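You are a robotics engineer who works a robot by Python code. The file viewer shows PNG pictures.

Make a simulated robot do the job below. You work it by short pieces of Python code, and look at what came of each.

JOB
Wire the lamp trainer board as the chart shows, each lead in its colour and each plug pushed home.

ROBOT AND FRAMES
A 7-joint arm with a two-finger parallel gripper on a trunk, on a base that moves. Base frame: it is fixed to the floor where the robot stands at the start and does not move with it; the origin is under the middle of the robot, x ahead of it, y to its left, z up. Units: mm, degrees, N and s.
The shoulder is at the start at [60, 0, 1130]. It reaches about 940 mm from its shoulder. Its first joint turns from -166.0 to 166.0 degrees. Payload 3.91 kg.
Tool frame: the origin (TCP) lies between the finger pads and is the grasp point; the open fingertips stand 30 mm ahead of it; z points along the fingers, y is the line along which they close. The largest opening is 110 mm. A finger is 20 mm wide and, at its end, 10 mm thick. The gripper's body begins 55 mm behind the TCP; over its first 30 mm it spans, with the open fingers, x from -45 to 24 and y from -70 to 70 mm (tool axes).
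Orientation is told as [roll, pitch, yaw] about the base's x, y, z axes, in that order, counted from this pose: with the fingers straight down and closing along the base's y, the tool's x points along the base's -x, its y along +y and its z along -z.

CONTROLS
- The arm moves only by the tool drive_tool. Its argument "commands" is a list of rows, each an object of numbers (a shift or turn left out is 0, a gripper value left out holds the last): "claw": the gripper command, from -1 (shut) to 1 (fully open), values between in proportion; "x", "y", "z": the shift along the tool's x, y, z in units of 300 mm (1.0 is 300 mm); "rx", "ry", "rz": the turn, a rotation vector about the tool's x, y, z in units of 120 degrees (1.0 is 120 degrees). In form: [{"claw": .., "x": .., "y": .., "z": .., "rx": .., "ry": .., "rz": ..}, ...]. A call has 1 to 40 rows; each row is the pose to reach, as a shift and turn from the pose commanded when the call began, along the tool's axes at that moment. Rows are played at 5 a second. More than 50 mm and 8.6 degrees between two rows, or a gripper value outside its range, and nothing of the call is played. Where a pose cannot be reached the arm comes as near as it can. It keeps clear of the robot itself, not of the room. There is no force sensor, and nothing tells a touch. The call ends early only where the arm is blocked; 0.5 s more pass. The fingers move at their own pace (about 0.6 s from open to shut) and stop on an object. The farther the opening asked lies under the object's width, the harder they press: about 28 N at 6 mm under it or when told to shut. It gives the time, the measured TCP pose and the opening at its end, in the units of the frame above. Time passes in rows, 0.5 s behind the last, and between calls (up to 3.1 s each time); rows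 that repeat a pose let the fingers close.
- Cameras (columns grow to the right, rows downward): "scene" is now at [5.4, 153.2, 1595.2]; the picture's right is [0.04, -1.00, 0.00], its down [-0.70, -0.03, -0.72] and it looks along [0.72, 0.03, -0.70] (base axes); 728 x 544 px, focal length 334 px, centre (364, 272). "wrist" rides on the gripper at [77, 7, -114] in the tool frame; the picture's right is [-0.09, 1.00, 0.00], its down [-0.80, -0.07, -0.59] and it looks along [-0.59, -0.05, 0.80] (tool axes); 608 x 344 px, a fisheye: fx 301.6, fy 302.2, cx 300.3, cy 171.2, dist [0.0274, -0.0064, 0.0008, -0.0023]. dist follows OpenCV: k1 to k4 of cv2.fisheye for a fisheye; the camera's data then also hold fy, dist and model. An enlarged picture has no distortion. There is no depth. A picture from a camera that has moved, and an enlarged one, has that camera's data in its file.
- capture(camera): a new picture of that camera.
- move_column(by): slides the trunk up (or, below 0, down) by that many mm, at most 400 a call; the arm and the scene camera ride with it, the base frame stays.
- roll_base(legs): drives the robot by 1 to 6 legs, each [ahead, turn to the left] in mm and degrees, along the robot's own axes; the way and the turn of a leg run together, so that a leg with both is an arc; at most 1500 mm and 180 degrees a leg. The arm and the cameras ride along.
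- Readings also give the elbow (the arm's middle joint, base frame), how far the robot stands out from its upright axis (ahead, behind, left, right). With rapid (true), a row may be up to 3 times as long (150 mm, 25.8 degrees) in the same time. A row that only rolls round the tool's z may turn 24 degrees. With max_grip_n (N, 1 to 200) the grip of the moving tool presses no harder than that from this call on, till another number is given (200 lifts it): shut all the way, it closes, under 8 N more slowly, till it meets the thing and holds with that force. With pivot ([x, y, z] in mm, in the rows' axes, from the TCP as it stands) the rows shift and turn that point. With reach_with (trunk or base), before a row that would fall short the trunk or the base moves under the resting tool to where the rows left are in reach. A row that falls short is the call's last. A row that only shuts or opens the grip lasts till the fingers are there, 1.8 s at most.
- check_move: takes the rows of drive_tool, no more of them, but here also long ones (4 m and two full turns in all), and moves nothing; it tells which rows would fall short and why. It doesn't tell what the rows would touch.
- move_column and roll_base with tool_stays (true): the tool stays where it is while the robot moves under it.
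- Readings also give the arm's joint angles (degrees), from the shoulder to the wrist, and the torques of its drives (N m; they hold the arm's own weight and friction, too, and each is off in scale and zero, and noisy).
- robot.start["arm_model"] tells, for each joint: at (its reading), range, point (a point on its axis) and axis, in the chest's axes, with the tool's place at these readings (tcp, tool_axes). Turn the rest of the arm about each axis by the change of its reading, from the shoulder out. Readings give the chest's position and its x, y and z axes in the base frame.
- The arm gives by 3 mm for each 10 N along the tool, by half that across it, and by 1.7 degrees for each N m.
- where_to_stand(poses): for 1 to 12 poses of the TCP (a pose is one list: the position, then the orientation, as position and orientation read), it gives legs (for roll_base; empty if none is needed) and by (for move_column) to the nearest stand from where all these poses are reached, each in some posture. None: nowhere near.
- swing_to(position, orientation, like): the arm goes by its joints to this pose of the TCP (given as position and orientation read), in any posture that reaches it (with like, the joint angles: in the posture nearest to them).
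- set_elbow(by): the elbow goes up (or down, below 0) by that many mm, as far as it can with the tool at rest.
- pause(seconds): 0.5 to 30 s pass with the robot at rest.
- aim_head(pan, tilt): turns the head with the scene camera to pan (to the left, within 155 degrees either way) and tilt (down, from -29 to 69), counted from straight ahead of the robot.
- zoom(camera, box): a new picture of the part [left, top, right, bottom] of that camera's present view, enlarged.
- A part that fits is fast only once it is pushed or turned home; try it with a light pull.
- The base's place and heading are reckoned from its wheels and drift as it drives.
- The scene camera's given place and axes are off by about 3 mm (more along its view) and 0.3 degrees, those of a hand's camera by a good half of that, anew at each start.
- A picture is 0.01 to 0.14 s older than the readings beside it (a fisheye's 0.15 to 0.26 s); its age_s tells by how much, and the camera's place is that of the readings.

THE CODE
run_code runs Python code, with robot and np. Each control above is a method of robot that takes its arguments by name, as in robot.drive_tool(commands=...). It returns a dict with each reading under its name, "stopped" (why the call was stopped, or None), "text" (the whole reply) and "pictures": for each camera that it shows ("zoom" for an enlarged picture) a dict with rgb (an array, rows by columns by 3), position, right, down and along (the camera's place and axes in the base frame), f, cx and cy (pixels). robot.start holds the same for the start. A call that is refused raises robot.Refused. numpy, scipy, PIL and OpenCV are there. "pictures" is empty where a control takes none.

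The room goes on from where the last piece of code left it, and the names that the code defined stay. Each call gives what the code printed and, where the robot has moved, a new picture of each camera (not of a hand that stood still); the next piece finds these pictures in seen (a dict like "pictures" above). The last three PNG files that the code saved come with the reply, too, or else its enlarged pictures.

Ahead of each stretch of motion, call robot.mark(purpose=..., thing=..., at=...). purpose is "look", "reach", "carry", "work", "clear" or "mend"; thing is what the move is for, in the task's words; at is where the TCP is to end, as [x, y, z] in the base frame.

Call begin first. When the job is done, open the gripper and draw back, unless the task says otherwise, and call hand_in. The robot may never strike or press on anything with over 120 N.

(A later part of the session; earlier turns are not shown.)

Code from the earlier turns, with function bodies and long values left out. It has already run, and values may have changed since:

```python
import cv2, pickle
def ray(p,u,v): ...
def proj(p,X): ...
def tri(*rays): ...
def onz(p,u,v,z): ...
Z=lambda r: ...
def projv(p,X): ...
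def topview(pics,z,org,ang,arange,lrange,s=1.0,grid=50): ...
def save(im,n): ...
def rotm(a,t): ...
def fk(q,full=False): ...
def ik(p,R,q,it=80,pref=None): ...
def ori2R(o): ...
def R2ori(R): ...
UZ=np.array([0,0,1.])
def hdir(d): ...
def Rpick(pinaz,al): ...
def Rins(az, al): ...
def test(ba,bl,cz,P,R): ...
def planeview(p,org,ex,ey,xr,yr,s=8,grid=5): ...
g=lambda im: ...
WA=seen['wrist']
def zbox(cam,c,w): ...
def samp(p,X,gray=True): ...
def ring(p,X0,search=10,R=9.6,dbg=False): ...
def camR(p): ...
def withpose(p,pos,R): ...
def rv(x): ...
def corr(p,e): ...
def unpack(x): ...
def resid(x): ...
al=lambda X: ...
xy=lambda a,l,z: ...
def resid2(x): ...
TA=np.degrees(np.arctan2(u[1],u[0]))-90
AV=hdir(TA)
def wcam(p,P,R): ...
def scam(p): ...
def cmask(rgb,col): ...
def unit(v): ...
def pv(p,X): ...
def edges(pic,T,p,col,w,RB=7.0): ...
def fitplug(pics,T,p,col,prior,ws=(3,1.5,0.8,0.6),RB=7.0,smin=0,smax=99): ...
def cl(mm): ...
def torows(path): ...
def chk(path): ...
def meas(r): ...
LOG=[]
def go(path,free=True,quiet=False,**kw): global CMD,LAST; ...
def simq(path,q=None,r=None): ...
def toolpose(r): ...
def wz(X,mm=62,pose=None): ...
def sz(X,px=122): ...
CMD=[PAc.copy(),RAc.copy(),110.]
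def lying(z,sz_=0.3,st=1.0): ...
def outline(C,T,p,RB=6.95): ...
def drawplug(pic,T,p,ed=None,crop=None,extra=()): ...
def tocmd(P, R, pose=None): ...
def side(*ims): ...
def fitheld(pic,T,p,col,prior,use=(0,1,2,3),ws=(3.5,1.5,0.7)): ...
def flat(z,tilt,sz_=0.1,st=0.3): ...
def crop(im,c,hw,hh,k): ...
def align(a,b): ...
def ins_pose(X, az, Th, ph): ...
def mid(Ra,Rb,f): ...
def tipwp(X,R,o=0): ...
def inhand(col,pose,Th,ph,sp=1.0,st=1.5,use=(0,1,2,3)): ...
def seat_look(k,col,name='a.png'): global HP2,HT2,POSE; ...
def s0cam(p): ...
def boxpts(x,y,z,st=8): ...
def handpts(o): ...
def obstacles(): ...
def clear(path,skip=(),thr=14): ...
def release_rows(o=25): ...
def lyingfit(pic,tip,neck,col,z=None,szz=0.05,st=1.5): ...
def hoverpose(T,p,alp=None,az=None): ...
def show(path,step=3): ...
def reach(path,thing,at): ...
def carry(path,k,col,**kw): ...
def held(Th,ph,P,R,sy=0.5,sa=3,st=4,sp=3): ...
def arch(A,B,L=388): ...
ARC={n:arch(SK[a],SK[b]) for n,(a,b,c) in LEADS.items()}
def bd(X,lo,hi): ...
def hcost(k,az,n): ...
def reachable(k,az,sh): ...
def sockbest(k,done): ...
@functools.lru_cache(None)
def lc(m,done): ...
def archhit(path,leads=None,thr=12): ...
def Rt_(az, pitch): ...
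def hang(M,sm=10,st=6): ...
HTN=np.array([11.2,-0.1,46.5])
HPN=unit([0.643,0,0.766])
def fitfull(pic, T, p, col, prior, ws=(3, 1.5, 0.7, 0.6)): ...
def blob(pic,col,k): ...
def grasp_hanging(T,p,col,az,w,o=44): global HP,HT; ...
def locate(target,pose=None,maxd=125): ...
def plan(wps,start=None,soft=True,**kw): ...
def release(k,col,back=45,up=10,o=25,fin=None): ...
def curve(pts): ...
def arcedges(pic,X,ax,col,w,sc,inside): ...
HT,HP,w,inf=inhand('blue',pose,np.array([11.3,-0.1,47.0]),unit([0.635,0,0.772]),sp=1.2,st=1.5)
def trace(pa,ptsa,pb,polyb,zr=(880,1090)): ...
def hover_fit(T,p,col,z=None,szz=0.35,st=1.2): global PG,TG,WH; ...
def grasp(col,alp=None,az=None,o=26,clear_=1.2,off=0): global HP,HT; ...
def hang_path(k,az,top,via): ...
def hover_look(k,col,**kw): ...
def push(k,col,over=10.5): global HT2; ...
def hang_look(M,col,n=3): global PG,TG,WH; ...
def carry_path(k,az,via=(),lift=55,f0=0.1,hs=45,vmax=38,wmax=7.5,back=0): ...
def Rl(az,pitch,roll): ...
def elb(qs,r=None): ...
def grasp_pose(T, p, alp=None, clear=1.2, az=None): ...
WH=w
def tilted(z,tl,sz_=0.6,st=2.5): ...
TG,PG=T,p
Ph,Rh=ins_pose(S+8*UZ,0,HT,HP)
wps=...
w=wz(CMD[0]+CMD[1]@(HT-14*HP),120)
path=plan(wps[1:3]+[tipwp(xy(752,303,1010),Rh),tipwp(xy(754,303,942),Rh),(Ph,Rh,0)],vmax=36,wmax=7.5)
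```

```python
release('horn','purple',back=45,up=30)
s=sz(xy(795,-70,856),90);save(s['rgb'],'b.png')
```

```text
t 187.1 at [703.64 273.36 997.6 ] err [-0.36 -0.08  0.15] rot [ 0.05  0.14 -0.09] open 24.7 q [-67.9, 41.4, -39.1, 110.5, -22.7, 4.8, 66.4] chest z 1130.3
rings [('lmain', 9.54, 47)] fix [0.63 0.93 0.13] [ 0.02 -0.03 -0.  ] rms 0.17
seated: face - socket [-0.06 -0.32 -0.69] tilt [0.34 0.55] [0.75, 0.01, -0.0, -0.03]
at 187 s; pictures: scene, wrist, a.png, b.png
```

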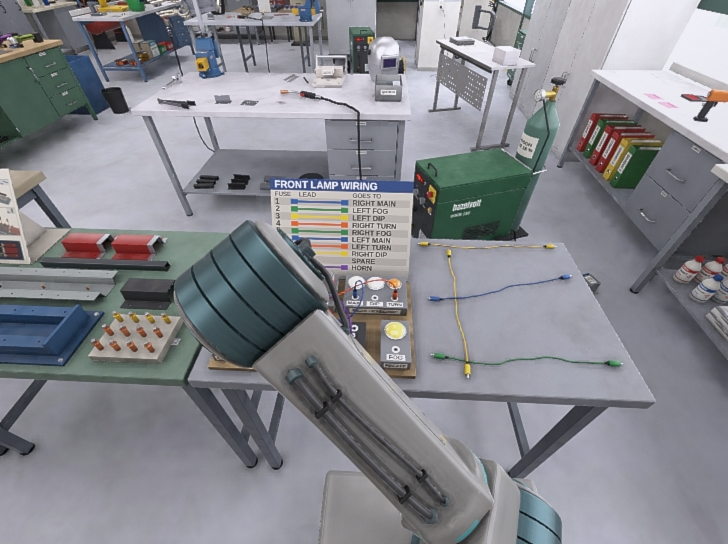

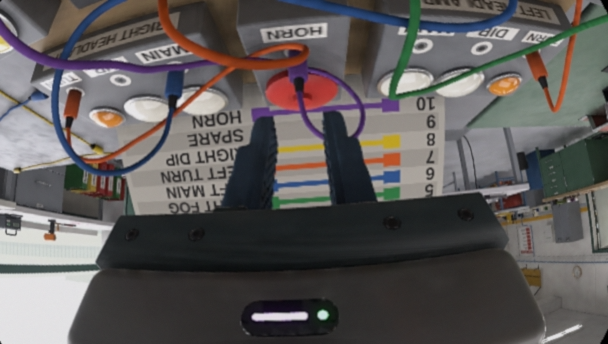

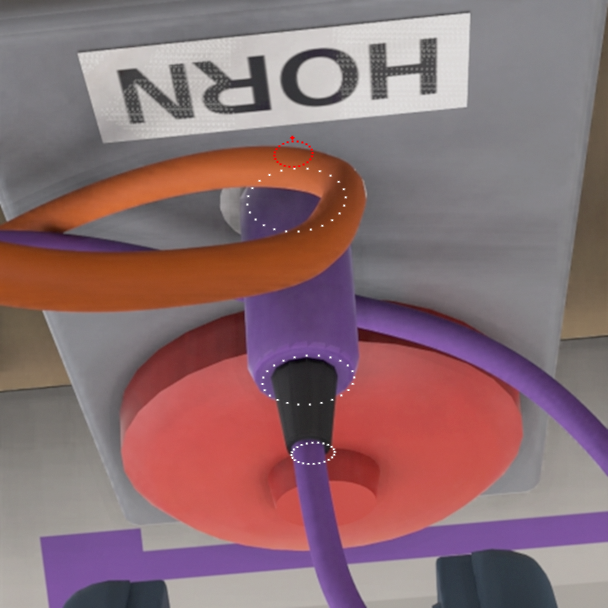

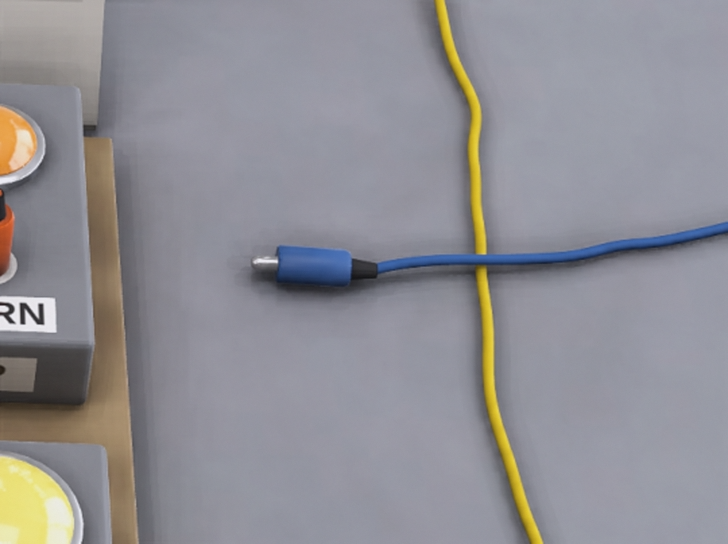

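```python
To,po=lyingfit(s,(252,263),(377,269),'blue')
w=zbox('wrist',(325,115),90);save(g(w['rgb']),'a.png')
```

```text
plug [798.93 -30.19 856.  ] [ 0.07  1.   -0.01] 44 37 0.049
at 187 s; pictures: a.png
```

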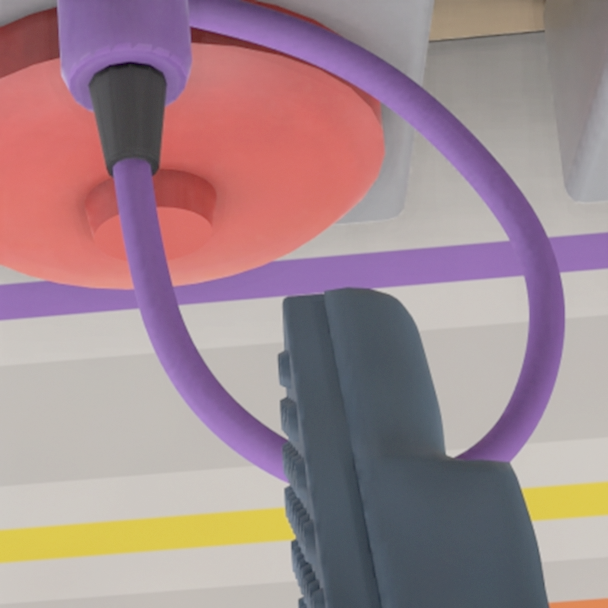

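```python
H,RG=hoverpose(To,po);R1=CMD[1]
wps=[(xy(690,255,1070),mid(R1,RG,0.08),26),(xy(730,90,1105),mid(R1,RG,0.55),26),(xy(790,-75,1020),mid(R1,RG,0.95),26),(H+30*UZ,RG,26),(H,RG,26)]
path=plan(wps);clear(path);archhit(path,[1,4]);show(path)
r=reach(path,'blue lead, first plug',grasp_pose(To,po)[0])
inf=hover_fit(To,po,'blue')
s=sz(xy(680,280,930),200);save(s['rgb'],'b.png');SB=s
```

```text
close: {}
arches: {} of 22
22 rows: every row is in reach
[[-67.  39. -38. 111. -23.   7.  66.   0.]
 [-48.  24. -19. 110. -17.  21.  62.   0.]
 [-22.  21.  -3. 107.   6.  31.  48.   0.]
 [ -5.  24.   1. 101.  24.  45.  39.   0.]
 [  8.  33.   1.  92.  36.  60.  39.   0.]
 [ 19.  47.   2.  79.  43.  72.  46.   0.]
 [ 24.  59.   5.  74.  46.  71.  48.   0.]
 [ 24.  62.   6.  74.  46.  70.  47.   0.]]
t 191.9 at [797.32 -83.96 918.9 ] err [1.92 0.19 0.55] rot [-0.11 -0.19  0.21] open 24.7 q [18.7, 62.2, -3.9, 73.5, 53.6, 73.7, 43.2] chest z 1130.3
hover fit [798.58 -28.72 855.68] [0.04 1.   0.01] [-0.02, 0.02, 0.04, 0.05] [11, 11, 11, 58]
at 192 s; pictures: scene, wrist, a.png, b.png
```

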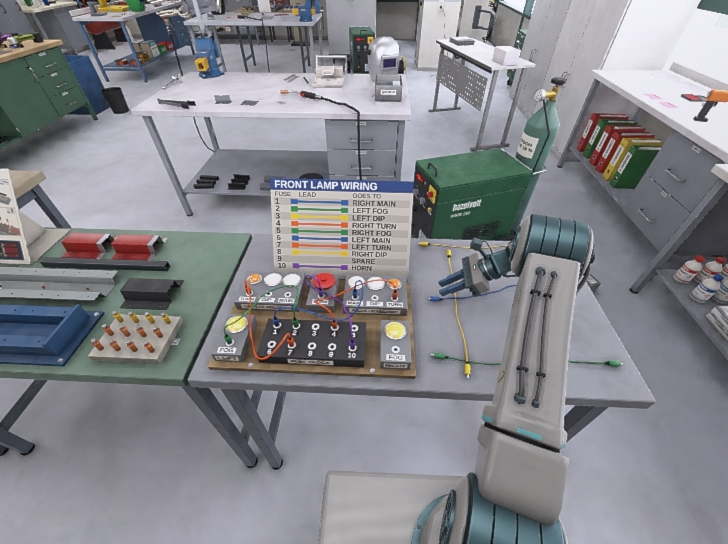

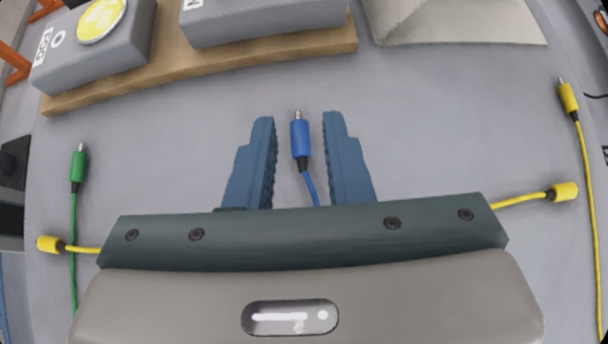

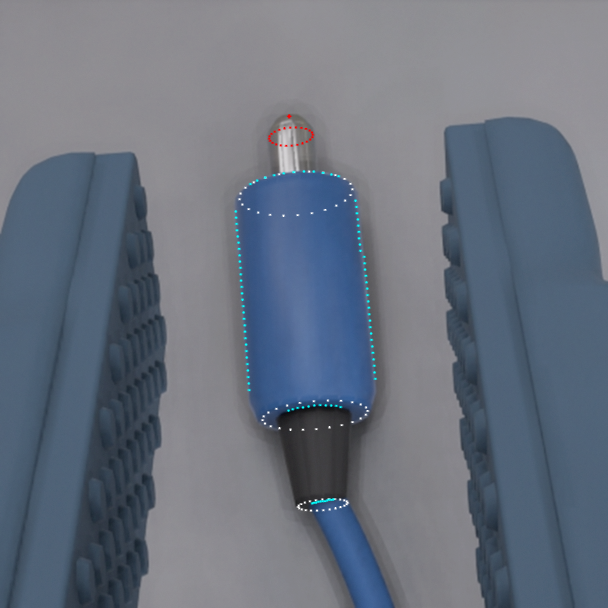

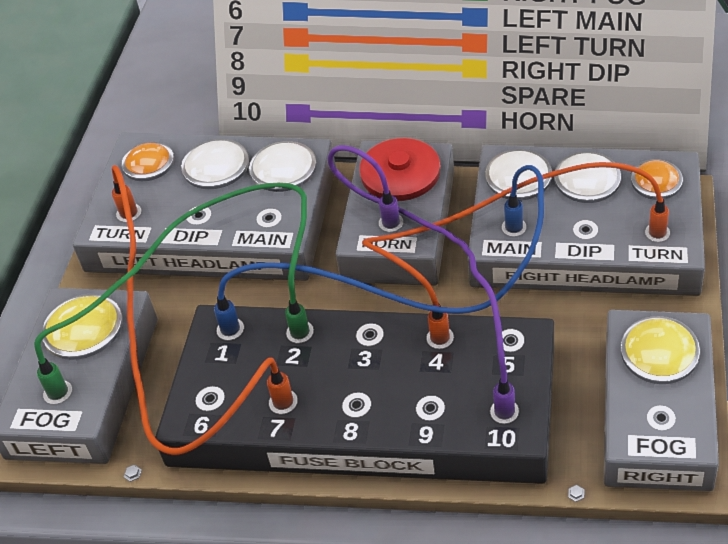

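```python
grasp('blue')
ARC[10]=curve([(592,175,935),(610,175,975),(660,185,985),(730,220,950),(775,275,925),(775,320,950),(765,300,975),(756,275,935)])
path=hang_path('f6',-70,((590,-110,1280),-75),[((468,70,1285),-75,0),((450,260,1220),-75,0),((450,365,1115),-75,6),((520,395,1030),-72,28)]);clear(path);archhit(path,[1,2,4,7,10],thr=3);show(path)
```

```text
t 193.5 at [793.76 -72.21 876.7 ] err [-1.8  -0.05  0.52] rot [-0.17  0.    0.  ] open 12.7 q [18.0, 66.6, -3.0, 72.1, 53.7, 71.6, 41.3] chest z 1130.3
in hand [11.42 -0.13 47.04] [ 0.65 -0.    0.76] moved [-0.44 -0.03  0.4 ] [0.01, 0.03, -0.02, 0.08] [11, 11, 11, 5]
close: {('fing', 'table'): (13.3, 0)}
arches: {(2, 'body'): (35, 37)} of 38
38 rows: every row is in reach
[[ 18.  61.  -2.  75.  50.  71.  45.   0.]
 [ 15.  44.  -4.  85.  39.  69.  51.   0.]
 [ 12.  27.  -6.  96.  26.  69.  57.   0.]
 [ 12.  14.  -5.  96.  15.  77.  60.   0.]
 [ 11.   0.  -3. 100.   4.  82.  61.   0.]
 [  5. -13.   4. 112.   3.  81.  74.   0.]
 [ -3. -16.  15. 114.   4.  81.  92.   0.]
 [-12.  -8.  25. 112.   4.  75. 112.   0.]
 [-28.   6.  25. 108.  -4.  68. 130.   0.]
 [-49.  20.  11. 103.  -9.  62. 141.   0.]
 [-65.  41.  -8.  85. -15.  73. 138.   0.]
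 [-68.  58. -20.  70. -16.  78. 131.   0.]
 [-71.  61. -24.  70. -11.  76. 129.   0.]]
at 194 s; pictures: scene, wrist, a.png
```

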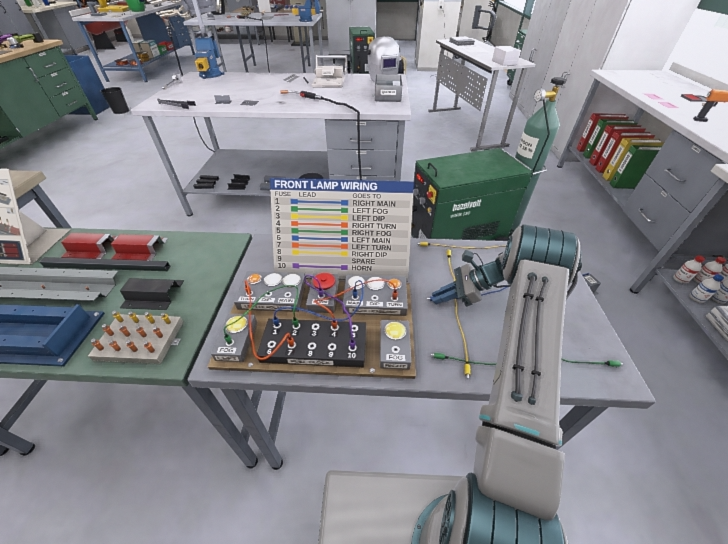

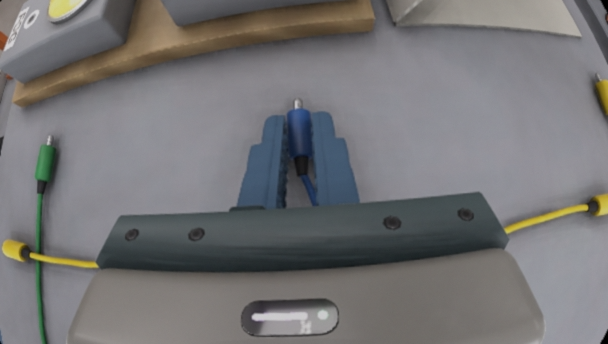

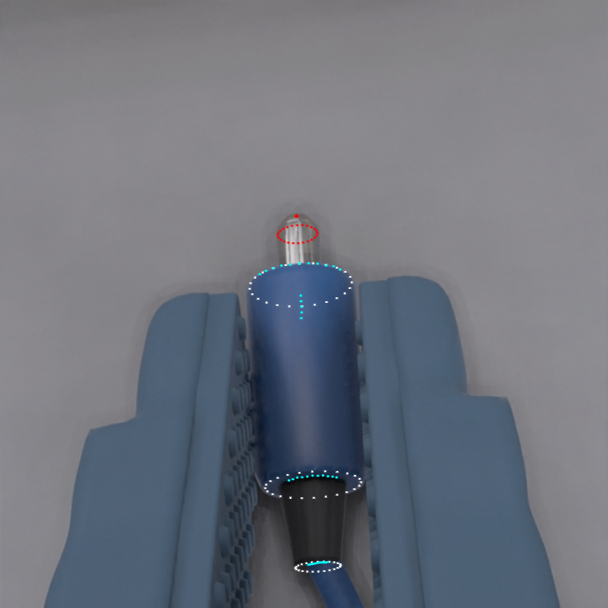

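```python
path=hang_path('f6',-60,((630,-125,1295),-80),[((475,60,1290),-75,0),((450,260,1220),-75,0),((450,365,1115),-72,6),((520,390,1030),-65,28)]);clear(path);chk(path)
carry(path,'f6','blue')
```

```text
close: {('fing', 'table'): (13.2, 0)}
39 rows: every row is in reach
t 201.6 at [581.14 391.92 951.8 ] err [ 2.09 -0.77  1.4 ] rot [-0.09 -0.11  0.06] open 12.7 q [-52.9, 55.8, 9.7, 76.7, -43.0, 77.2, 141.8] chest z 1129.9
rings [('f6', 9.46, 60), ('f8', 9.45, 60)] fix [ 1.55  2.99 -0.27] [ 0.38 -0.05 -0.21] rms 0.75
in hand [11.52 -0.1  46.78] [ 0.65 -0.    0.76] moved [ 0.1   0.02 -0.27] [0.01, 0.02, None, None] [11, 11, 0, 0]
tip - socket [1.3  1.84 9.51] tilt [-0.01  0.62]
at 204 s; pictures: scene, wrist, a.png
```

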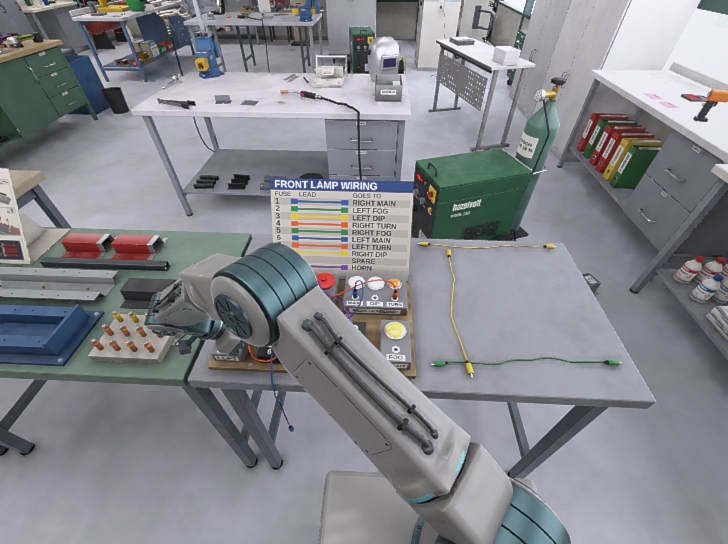

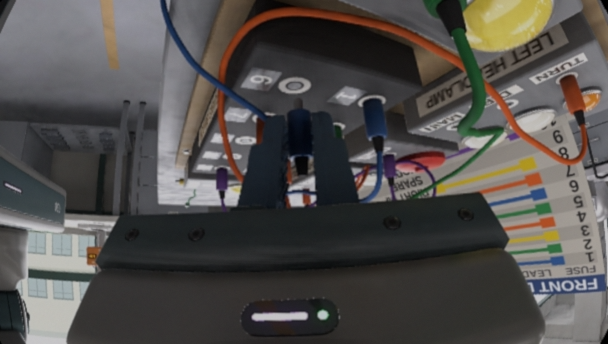

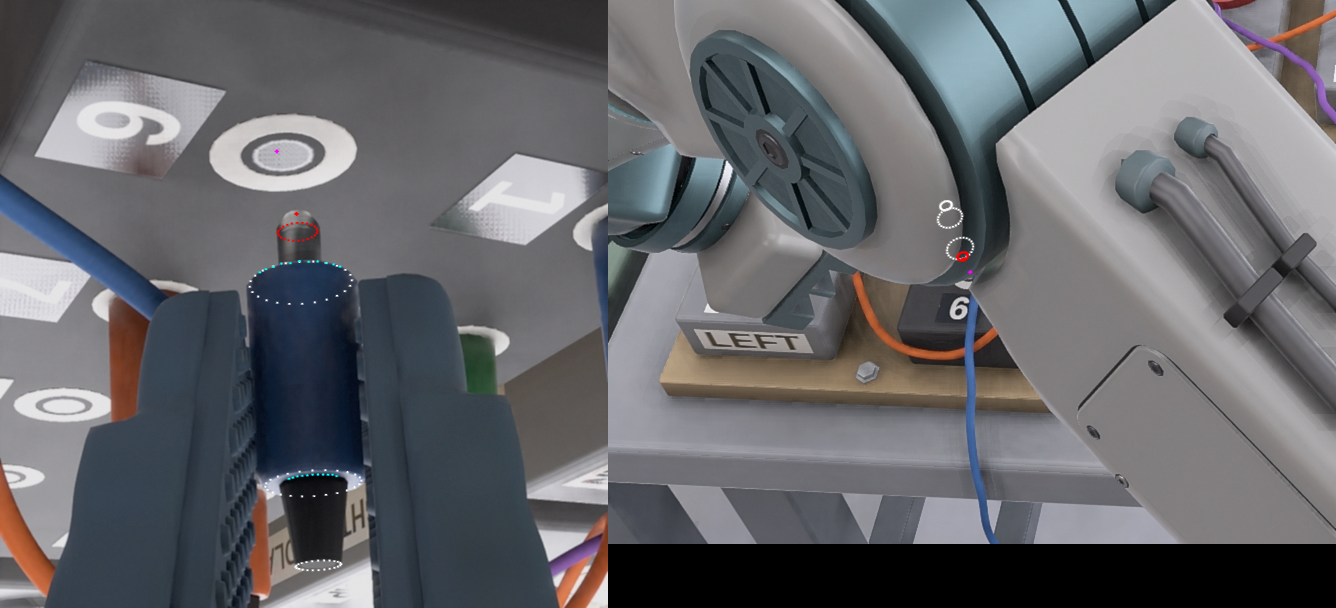

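```python
hover_look('f6','blue',use=(0,1,2))
```

```text
rings [('f6', 9.47, 60), ('f8', 9.47, 60)] fix [ 0.62  3.14 -0.57] [0.28 0.05 0.04] rms 0.57
in hand [11.49 -0.11 46.8 ] [ 0.65 -0.    0.76] moved [ 0.07  0.02 -0.24] [-0.02, 0.01, None] [11, 11, 0]
tip - socket [0.4  1.92 9.21] tilt [-0.1   0.49]
at 210 s; pictures: a.png
```

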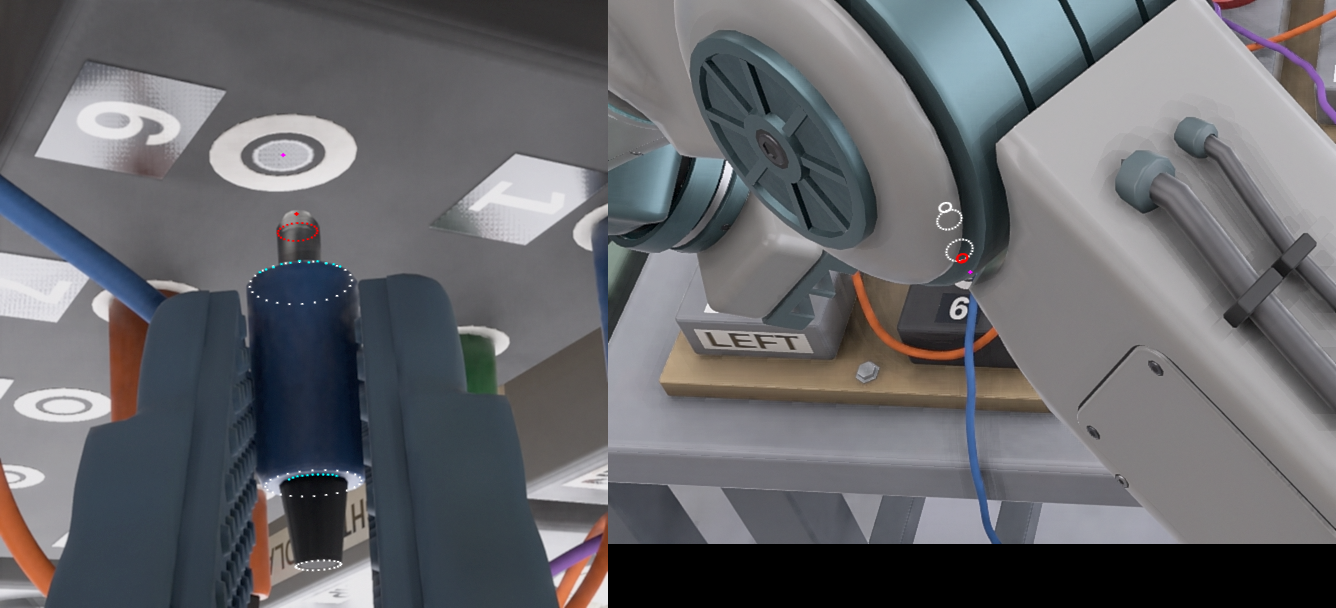

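```python
w=zbox('wrist',(295,150),90);s=zbox('scene',(275,385),110);save(side(g(w['rgb']),s['rgb']),'a.png')
```

```text
at 211 s; pictures: a.png
```

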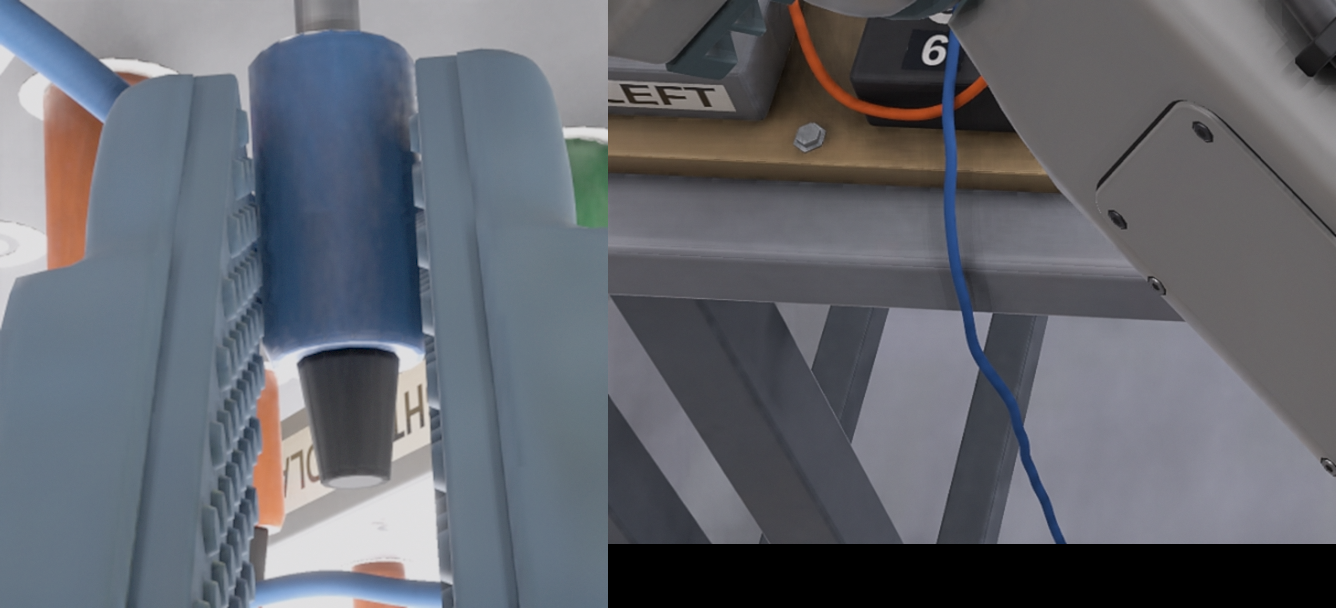

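```python
push('f6','blue',12)
```

```text
t 212.1 at [578.62 392.13 932.  ] err [-0.91  2.07 12.17] rot [-0.64 -0.67 -0.06] open 12.7 q [-53.6, 58.1, 8.8, 76.1, -43.5, 76.4, 143.1] chest z 1130.9
rings [] fix [0. 0. 0.] [0. 0. 0.] rms 0.0
in hand [11.61 -0.1  46.42] [ 0.65 -0.    0.76] moved [-0.11 -0.02  0.17] [0.03, 0.02, None, None] [11, 11, 0, 0]
front face - socket [-2.58 -1.31  0.1 ] tilt [ 0.61 -0.46] torques [1.38, -5.63, 1.36, -1.65, 1.07, -5.13, 0.08]
at 214 s; pictures: scene, wrist, a.png
```

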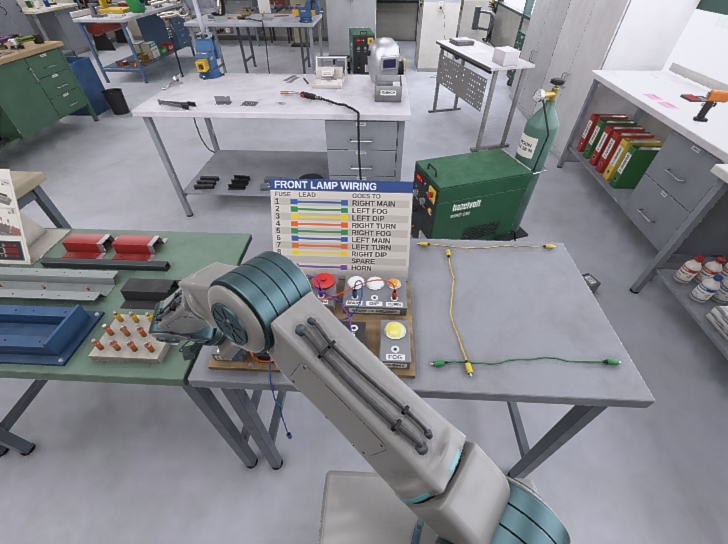

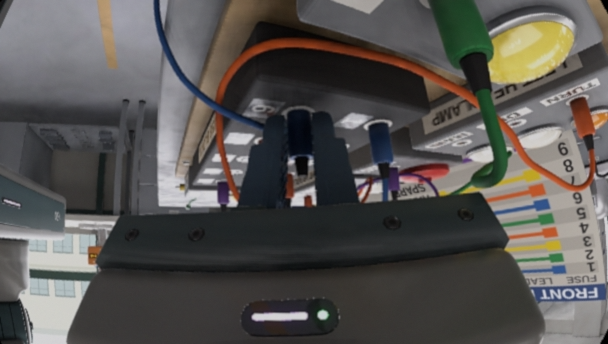

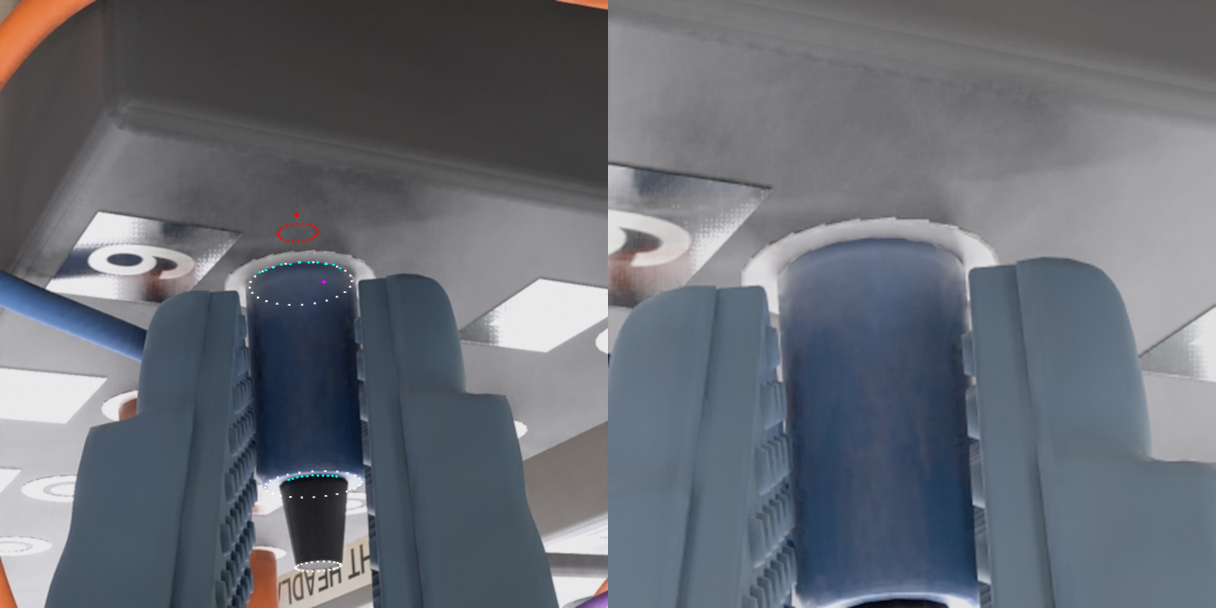

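```python
release('f6','blue')
s=zbox('scene',(280,400),122);save(s['rgb'],'b.png');s=scam(s)
```

```text
t 217.1 at [563.63 416.29 977.  ] err [-1.35  1.09  0.13] rot [ 0.28  0.12 -0.36] open 24.7 q [-54.7, 55.0, 10.9, 73.5, -41.8, 81.5, 141.4] chest z 1129.2
rings [('f3', 9.55, 60)] fix [ 2.75  3.34 -0.29] [0.05 0.   0.05] rms 0.59
seated: face - socket [ 0.32  0.07 -0.73] tilt [-0.81  1.18] [-0.13, 0.08, None, -0.01]
at 218 s; pictures: scene, wrist, a.png, b.png
```

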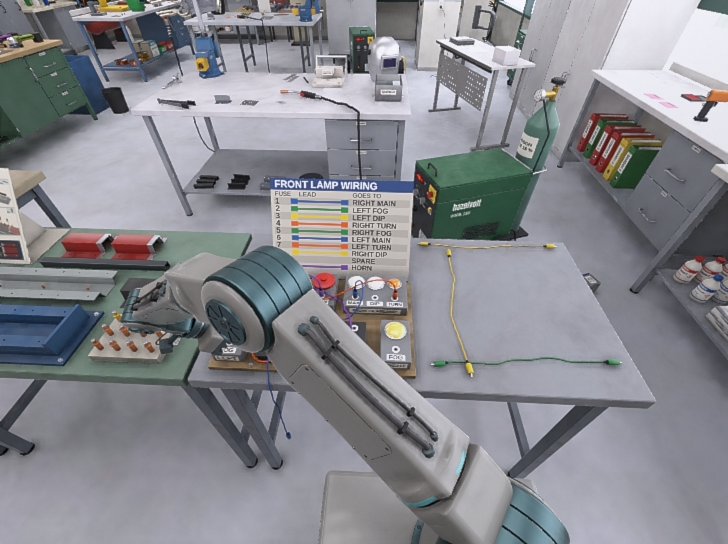

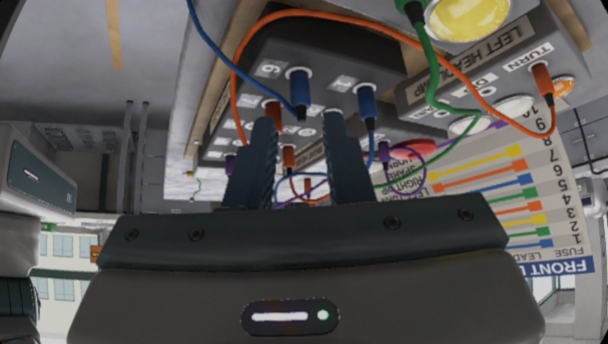

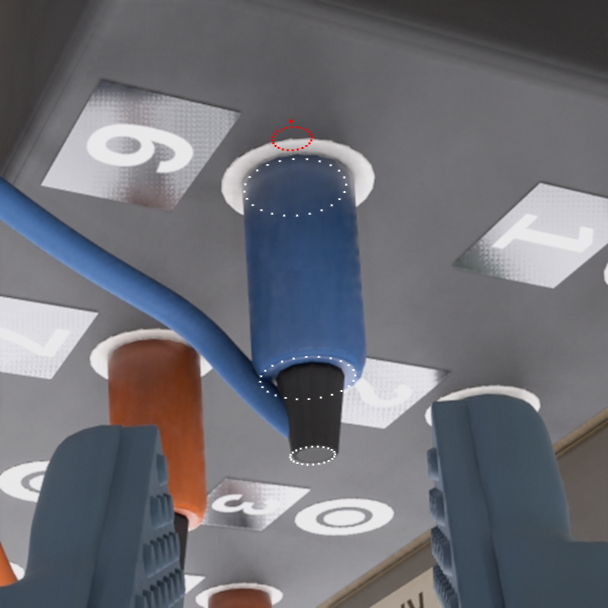

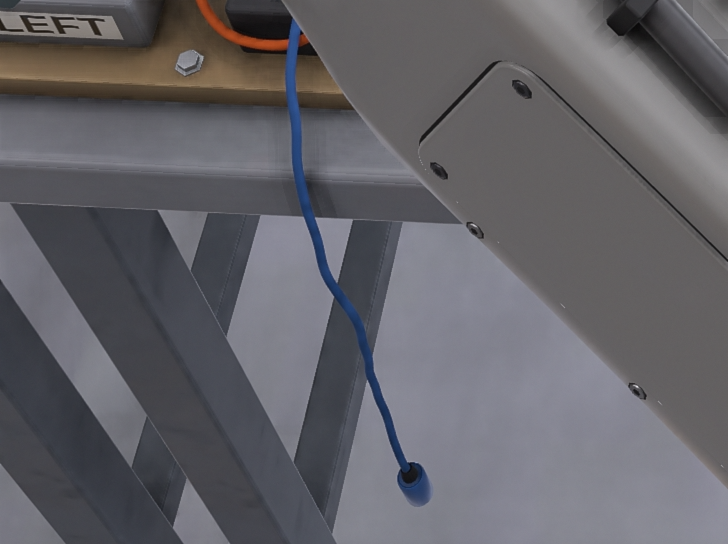

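```python
o_,d_=ray(s,414,484);M_=o_+d_*(493-o_@AV)/(d_@AV);print(al(M_))
az=-20
G,RG=ins_pose(M_-22.5*UZ,az,HTN,HPN);H=G-50*RG[:,2]-15*hdir(TA+az);R1=CMD[1]
wps=[(xy(470,440,985),mid(R1,RG,0.3),34),(xy(415,415,870),mid(R1,RG,0.8),44),(H,RG,44)]
path=plan(wps);clear(path);t=chk(path+plan([(G,RG,44)],start=path[-1]));print(simq(path)[::3].round(0))
assert t.startswith('every') and 520<M_[2]<620
r=reach(path,'blue lead, hanging plug',G)
hang_look(M_,'blue')
```

```text
[493.   364.71 569.97]
close: {}
21 rows: every row is in reach
[[ -59.   54.    5.   75.  -37.   79.  139.    0.]
 [ -77.   48.   -7.   88.  -32.   69.  136.    0.]
 [ -91.   55.  -17.  101.  -35.   45.  137.    0.]
 [ -98.   72.  -26.   98.  -25.   30.  135.    0.]
 [-101.   88.  -31.   90.  -13.   23.  128.    0.]
 [-102.   93.  -33.   87.   -5.   22.  123.    0.]]
t 221.8 at [429.77 387.29 627.6 ] err [ 1.08 -0.93 -0.98] rot [ 0.    0.01 -0.11] open 43.4 q [-73.2, 84.7, 3.5, 87.0, -77.5, 44.7, 168.6] chest z 1129.2
Traceback (most recent call last):
  File "code98", line 8, in <module>
    hang_look(M_,'blue')
    ~~~~~~~~~^^^^^^^^^^^
IndexError: too many indices for array: array is 1-dimensional, but 2 were indexed
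at 222 s; pictures: scene, wrist, 575_zoom.png
```

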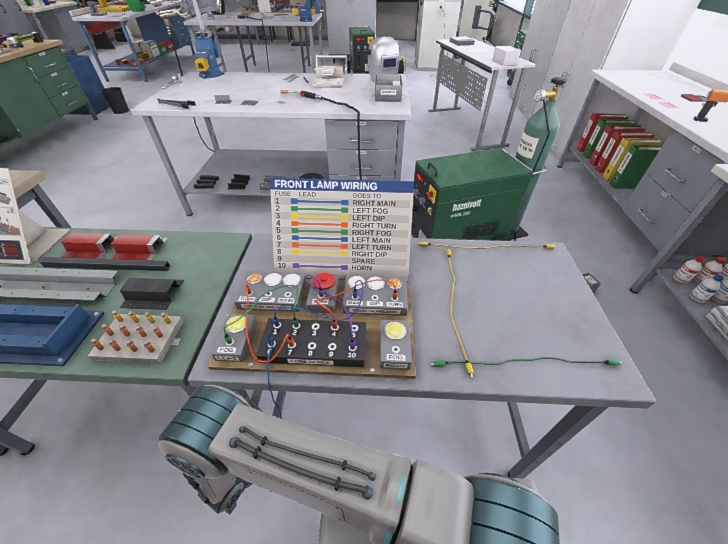

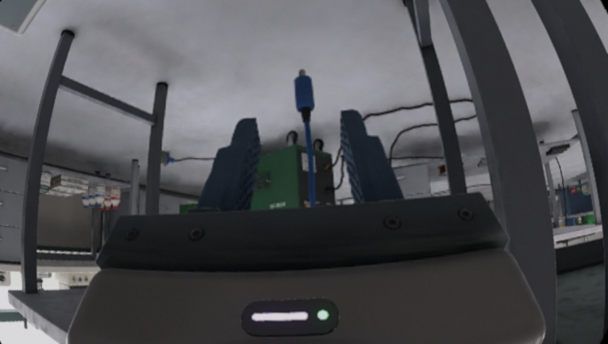

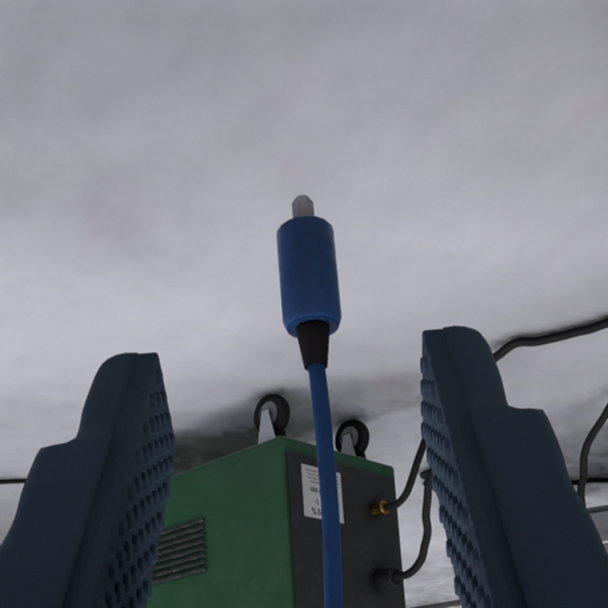

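```python
w=wz(M_,130);h=cv2.cvtColor(w['rgb'],cv2.COLOR_RGB2HSV);print(h[270,285:335:8].tolist(),h[450,100],h[450,480])
_cm=cmask
def cmask(rgb,col):
    if col!='blue':return _cm(rgb,col)
    h=cv2.cvtColor(np.ascontiguousarray(rgb),cv2.COLOR_RGB2HSV).astype(int)
    return (h[...,0]>=105)&(h[...,0]<=119)&(h[...,1]>115)&(h[...,2]>32)
hang_look(M_,'blue')
```

```text
[[109, 155, 82], [110, 161, 68], [111, 146, 63], [110, 146, 63], [109, 162, 63], [110, 157, 65], [110, 124, 70]] [107 108  45] [107 102  35]
[497.07 365.54 555.69] [ 0.02 -0.02 -1.  ] [-0.02, -0.06, 0.04, 0.0] [11, 11, 11, 58]
[496.92 365.63 555.82] [ 0.02 -0.02 -1.  ] [-0.02, 0.0, -0.01, 0.0] [11, 11, 11, 58]
[496.94 365.62 555.82] [ 0.02 -0.02 -1.  ] [-0.03, -0.05, -0.0, 0.0] [11, 11, 11, 58]
at 222 s; pictures: a.png
```

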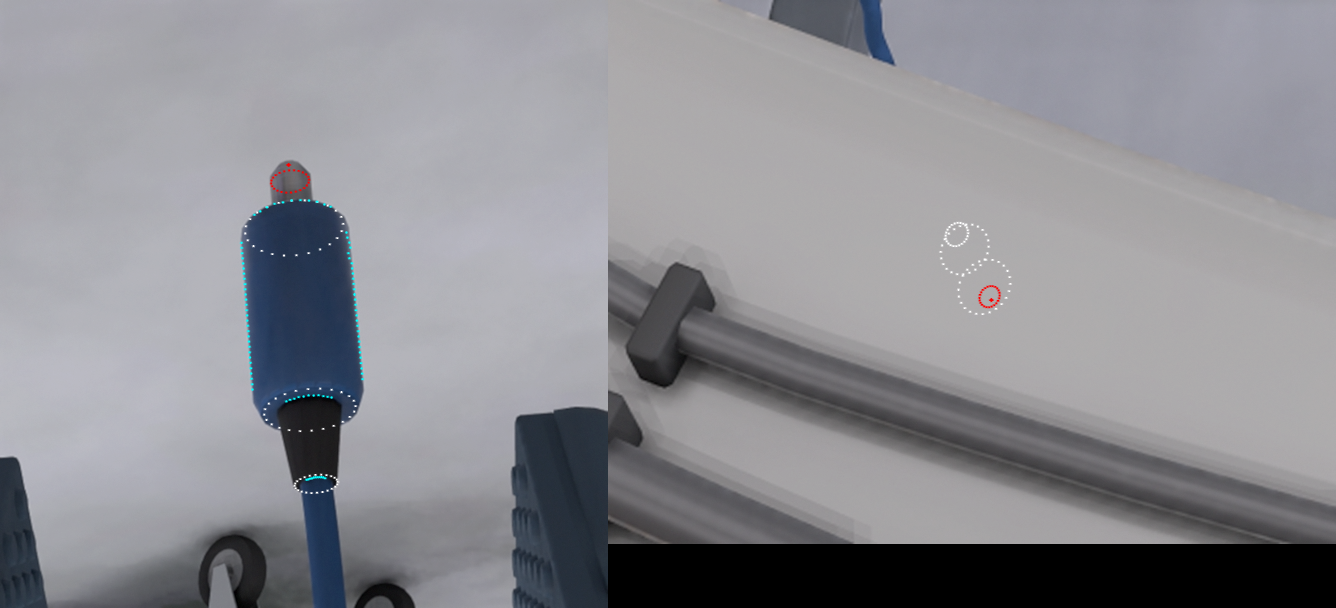

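```python
Pq,Rq=meas(LOG[-2][2]);wv=wcam(WA,Pq+xy(2.7,3.3,-0.3),Rq)
s=sz(xy(680,280,930),200);save(s['rgb'],'b.png')
_=trace(SB,[(42,335),(100,300),(160,240),(220,197),(260,186),(290,186),(302,200),(299,240),(294,280)],wv,[(412,10),(425,45),(435,70),(430,95),(440,107),(480,113),(460,135),(420,165),(385,185)])
_=trace(SB,[(118,170),(128,200),(131,300),(135,400),(160,450),(220,420),(265,362)],wv,[(552,125),(535,137),(490,108),(440,55),(380,27),(290,12),(250,30),(235,70),(235,120),(245,145)])
```

```text
(42, 335) [600. 477. 952.] 0.1
(100, 300) [634. 451. 948.] 1.0
(160, 240) [702. 432. 932.] 0.3
(220, 197) [760. 406. 916.] 0.1
(260, 186) [792. 385. 896.] 0.6
(290, 186) [754. 347. 938.] 0.6
(302, 200) [726. 330. 954.] 0.6
(299, 240) [751. 348. 880.] 14.0
(294, 280) [711. 344. 880.] 39.6
(118, 170) [753. 474. 950.] 0.7
(128, 200) [725. 459. 948.] 1.5
(131, 300) [663. 447. 910.] 2.0
(135, 400) [594. 429. 890.] 2.1
(160, 450) [542. 391. 914.] 0.9
(220, 420) [554. 352. 934.] 1.2
(265, 362) [586. 327. 952.] 31.3
at 222 s; pictures: b.png
```

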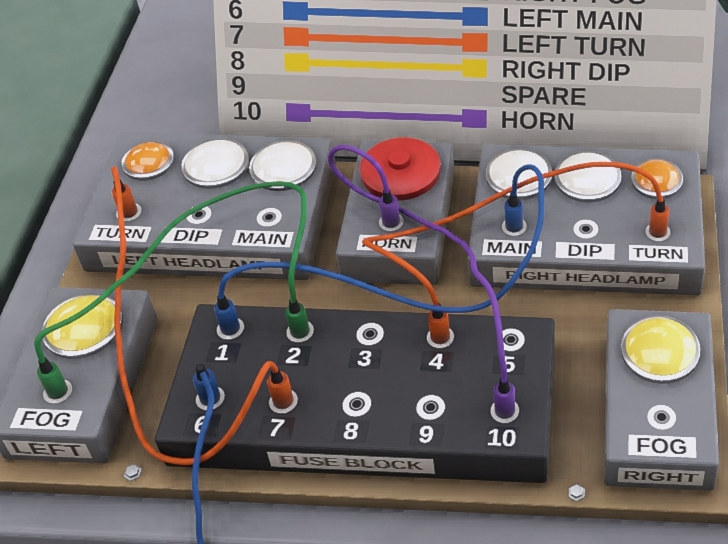

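```python
ARC[2]=curve([(592,480,935),(600,477,955),(634,451,948),(702,432,932),(760,406,918),(776,375,918),(754,347,938),(715,328,960),(665,325,965),(650,325,935)])
ARC[7]=curve([(592,325,935),(584,329,955),(554,352,934),(540,395,914),(594,437,900),(663,452,912),(725,465,948),(748,476,955),(756,480,935)])
grasp_hanging(TG,PG,'blue',-20,WH)
path=carry_path('lmain',-20,via=[(xy(465,375,605),0.0),(xy(458,400,830),0.3),(xy(485,415,990),0.8),(xy(660,400,1015),1.0)],lift=0,hs=55,back=6);clear(path);archhit(path,[1,2,4,7,10],thr=3);show(path)
```

```text
t 223.9 at [476.37 372.64 578.1 ] err [-0.66 -1.1   0.6 ] rot [-0.16 -0.24  0.21] open 12.7 q [-70.0, 93.4, 0.8, 77.1, -78.0, 43.5, 164.4] chest z 1129.2
in hand [11.64 -0.12 45.03] [ 0.64 -0.    0.77] moved [-1.66 -0.02 -0.17] [0.01, 0.03, -0.01, 0.07] [11, 11, 11, 4]
close: {}
arches: {(2, 'fing'): (23, 23)} of 25
25 rows: every row is in reach
[[-74.  91.  -3.  80. -73.  40. 164.   0.]
 [-89.  79. -17.  93. -50.  30. 152.   0.]
 [-96.  66. -27. 102. -33.  30. 134.   0.]
 [-99.  52. -30. 106. -29.  37. 122.   0.]
 [-95.  39. -29. 103. -31.  48. 115.   0.]
 [-80.  39. -25.  95. -34.  48. 105.   0.]
 [-65.  44. -20.  84. -35.  46.  96.   0.]
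 [-58.  53. -18.  80. -37.  39.  97.   0.]
 [-57.  55. -18.  80. -39.  37.  99.   0.]]
at 224 s; pictures: scene, wrist, a.png
```

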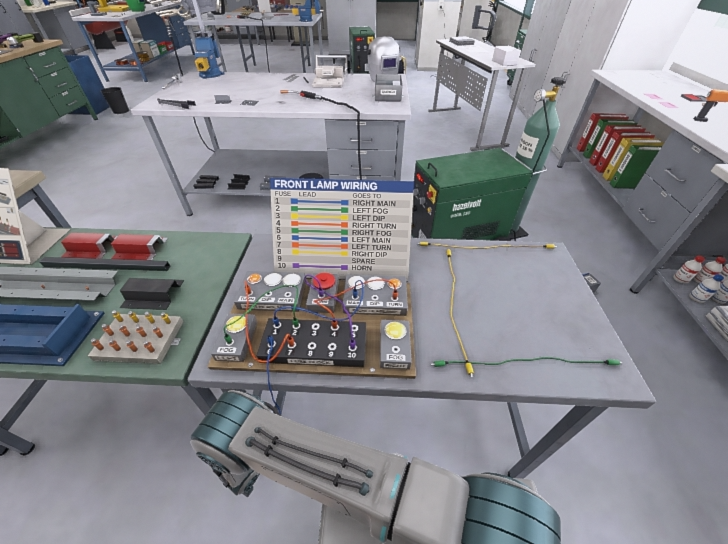

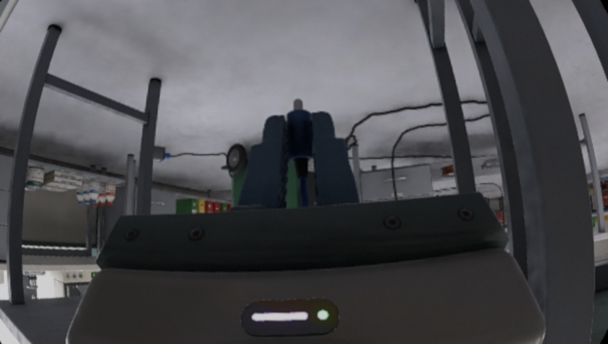

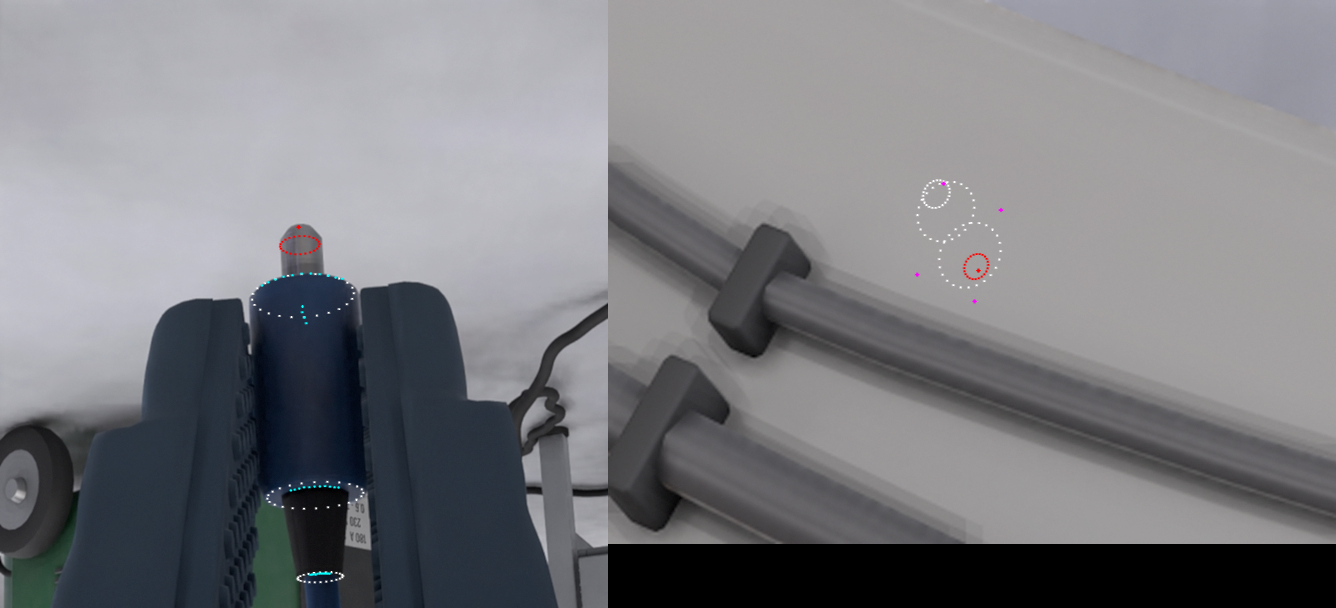

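```python
carry(path,'lmain','blue')
```

```text
t 230.1 at [734.6  376.29 949.6 ] err [-0.68  0.38  0.48] rot [-0.01 -0.17 -0.14] open 12.7 q [-42.2, 54.2, 6.9, 79.9, -63.3, 47.9, 112.0] chest z 1129.1
rings [('ldip', 9.56, 60)] fix [ 2.55  0.42 -1.02] [-0.01 -0.08 -0.01] rms 0.41
in hand [11.49 -0.1  45.38] [ 0.64 -0.    0.77] moved [-0.15  0.01  0.35] [-0.02, 0.03, -0.01, None] [11, 11, 11, 0]
tip - socket [ 0.05 -0.17  7.67] tilt [0.17 0.03]
at 230 s; pictures: scene, wrist, a.png
```

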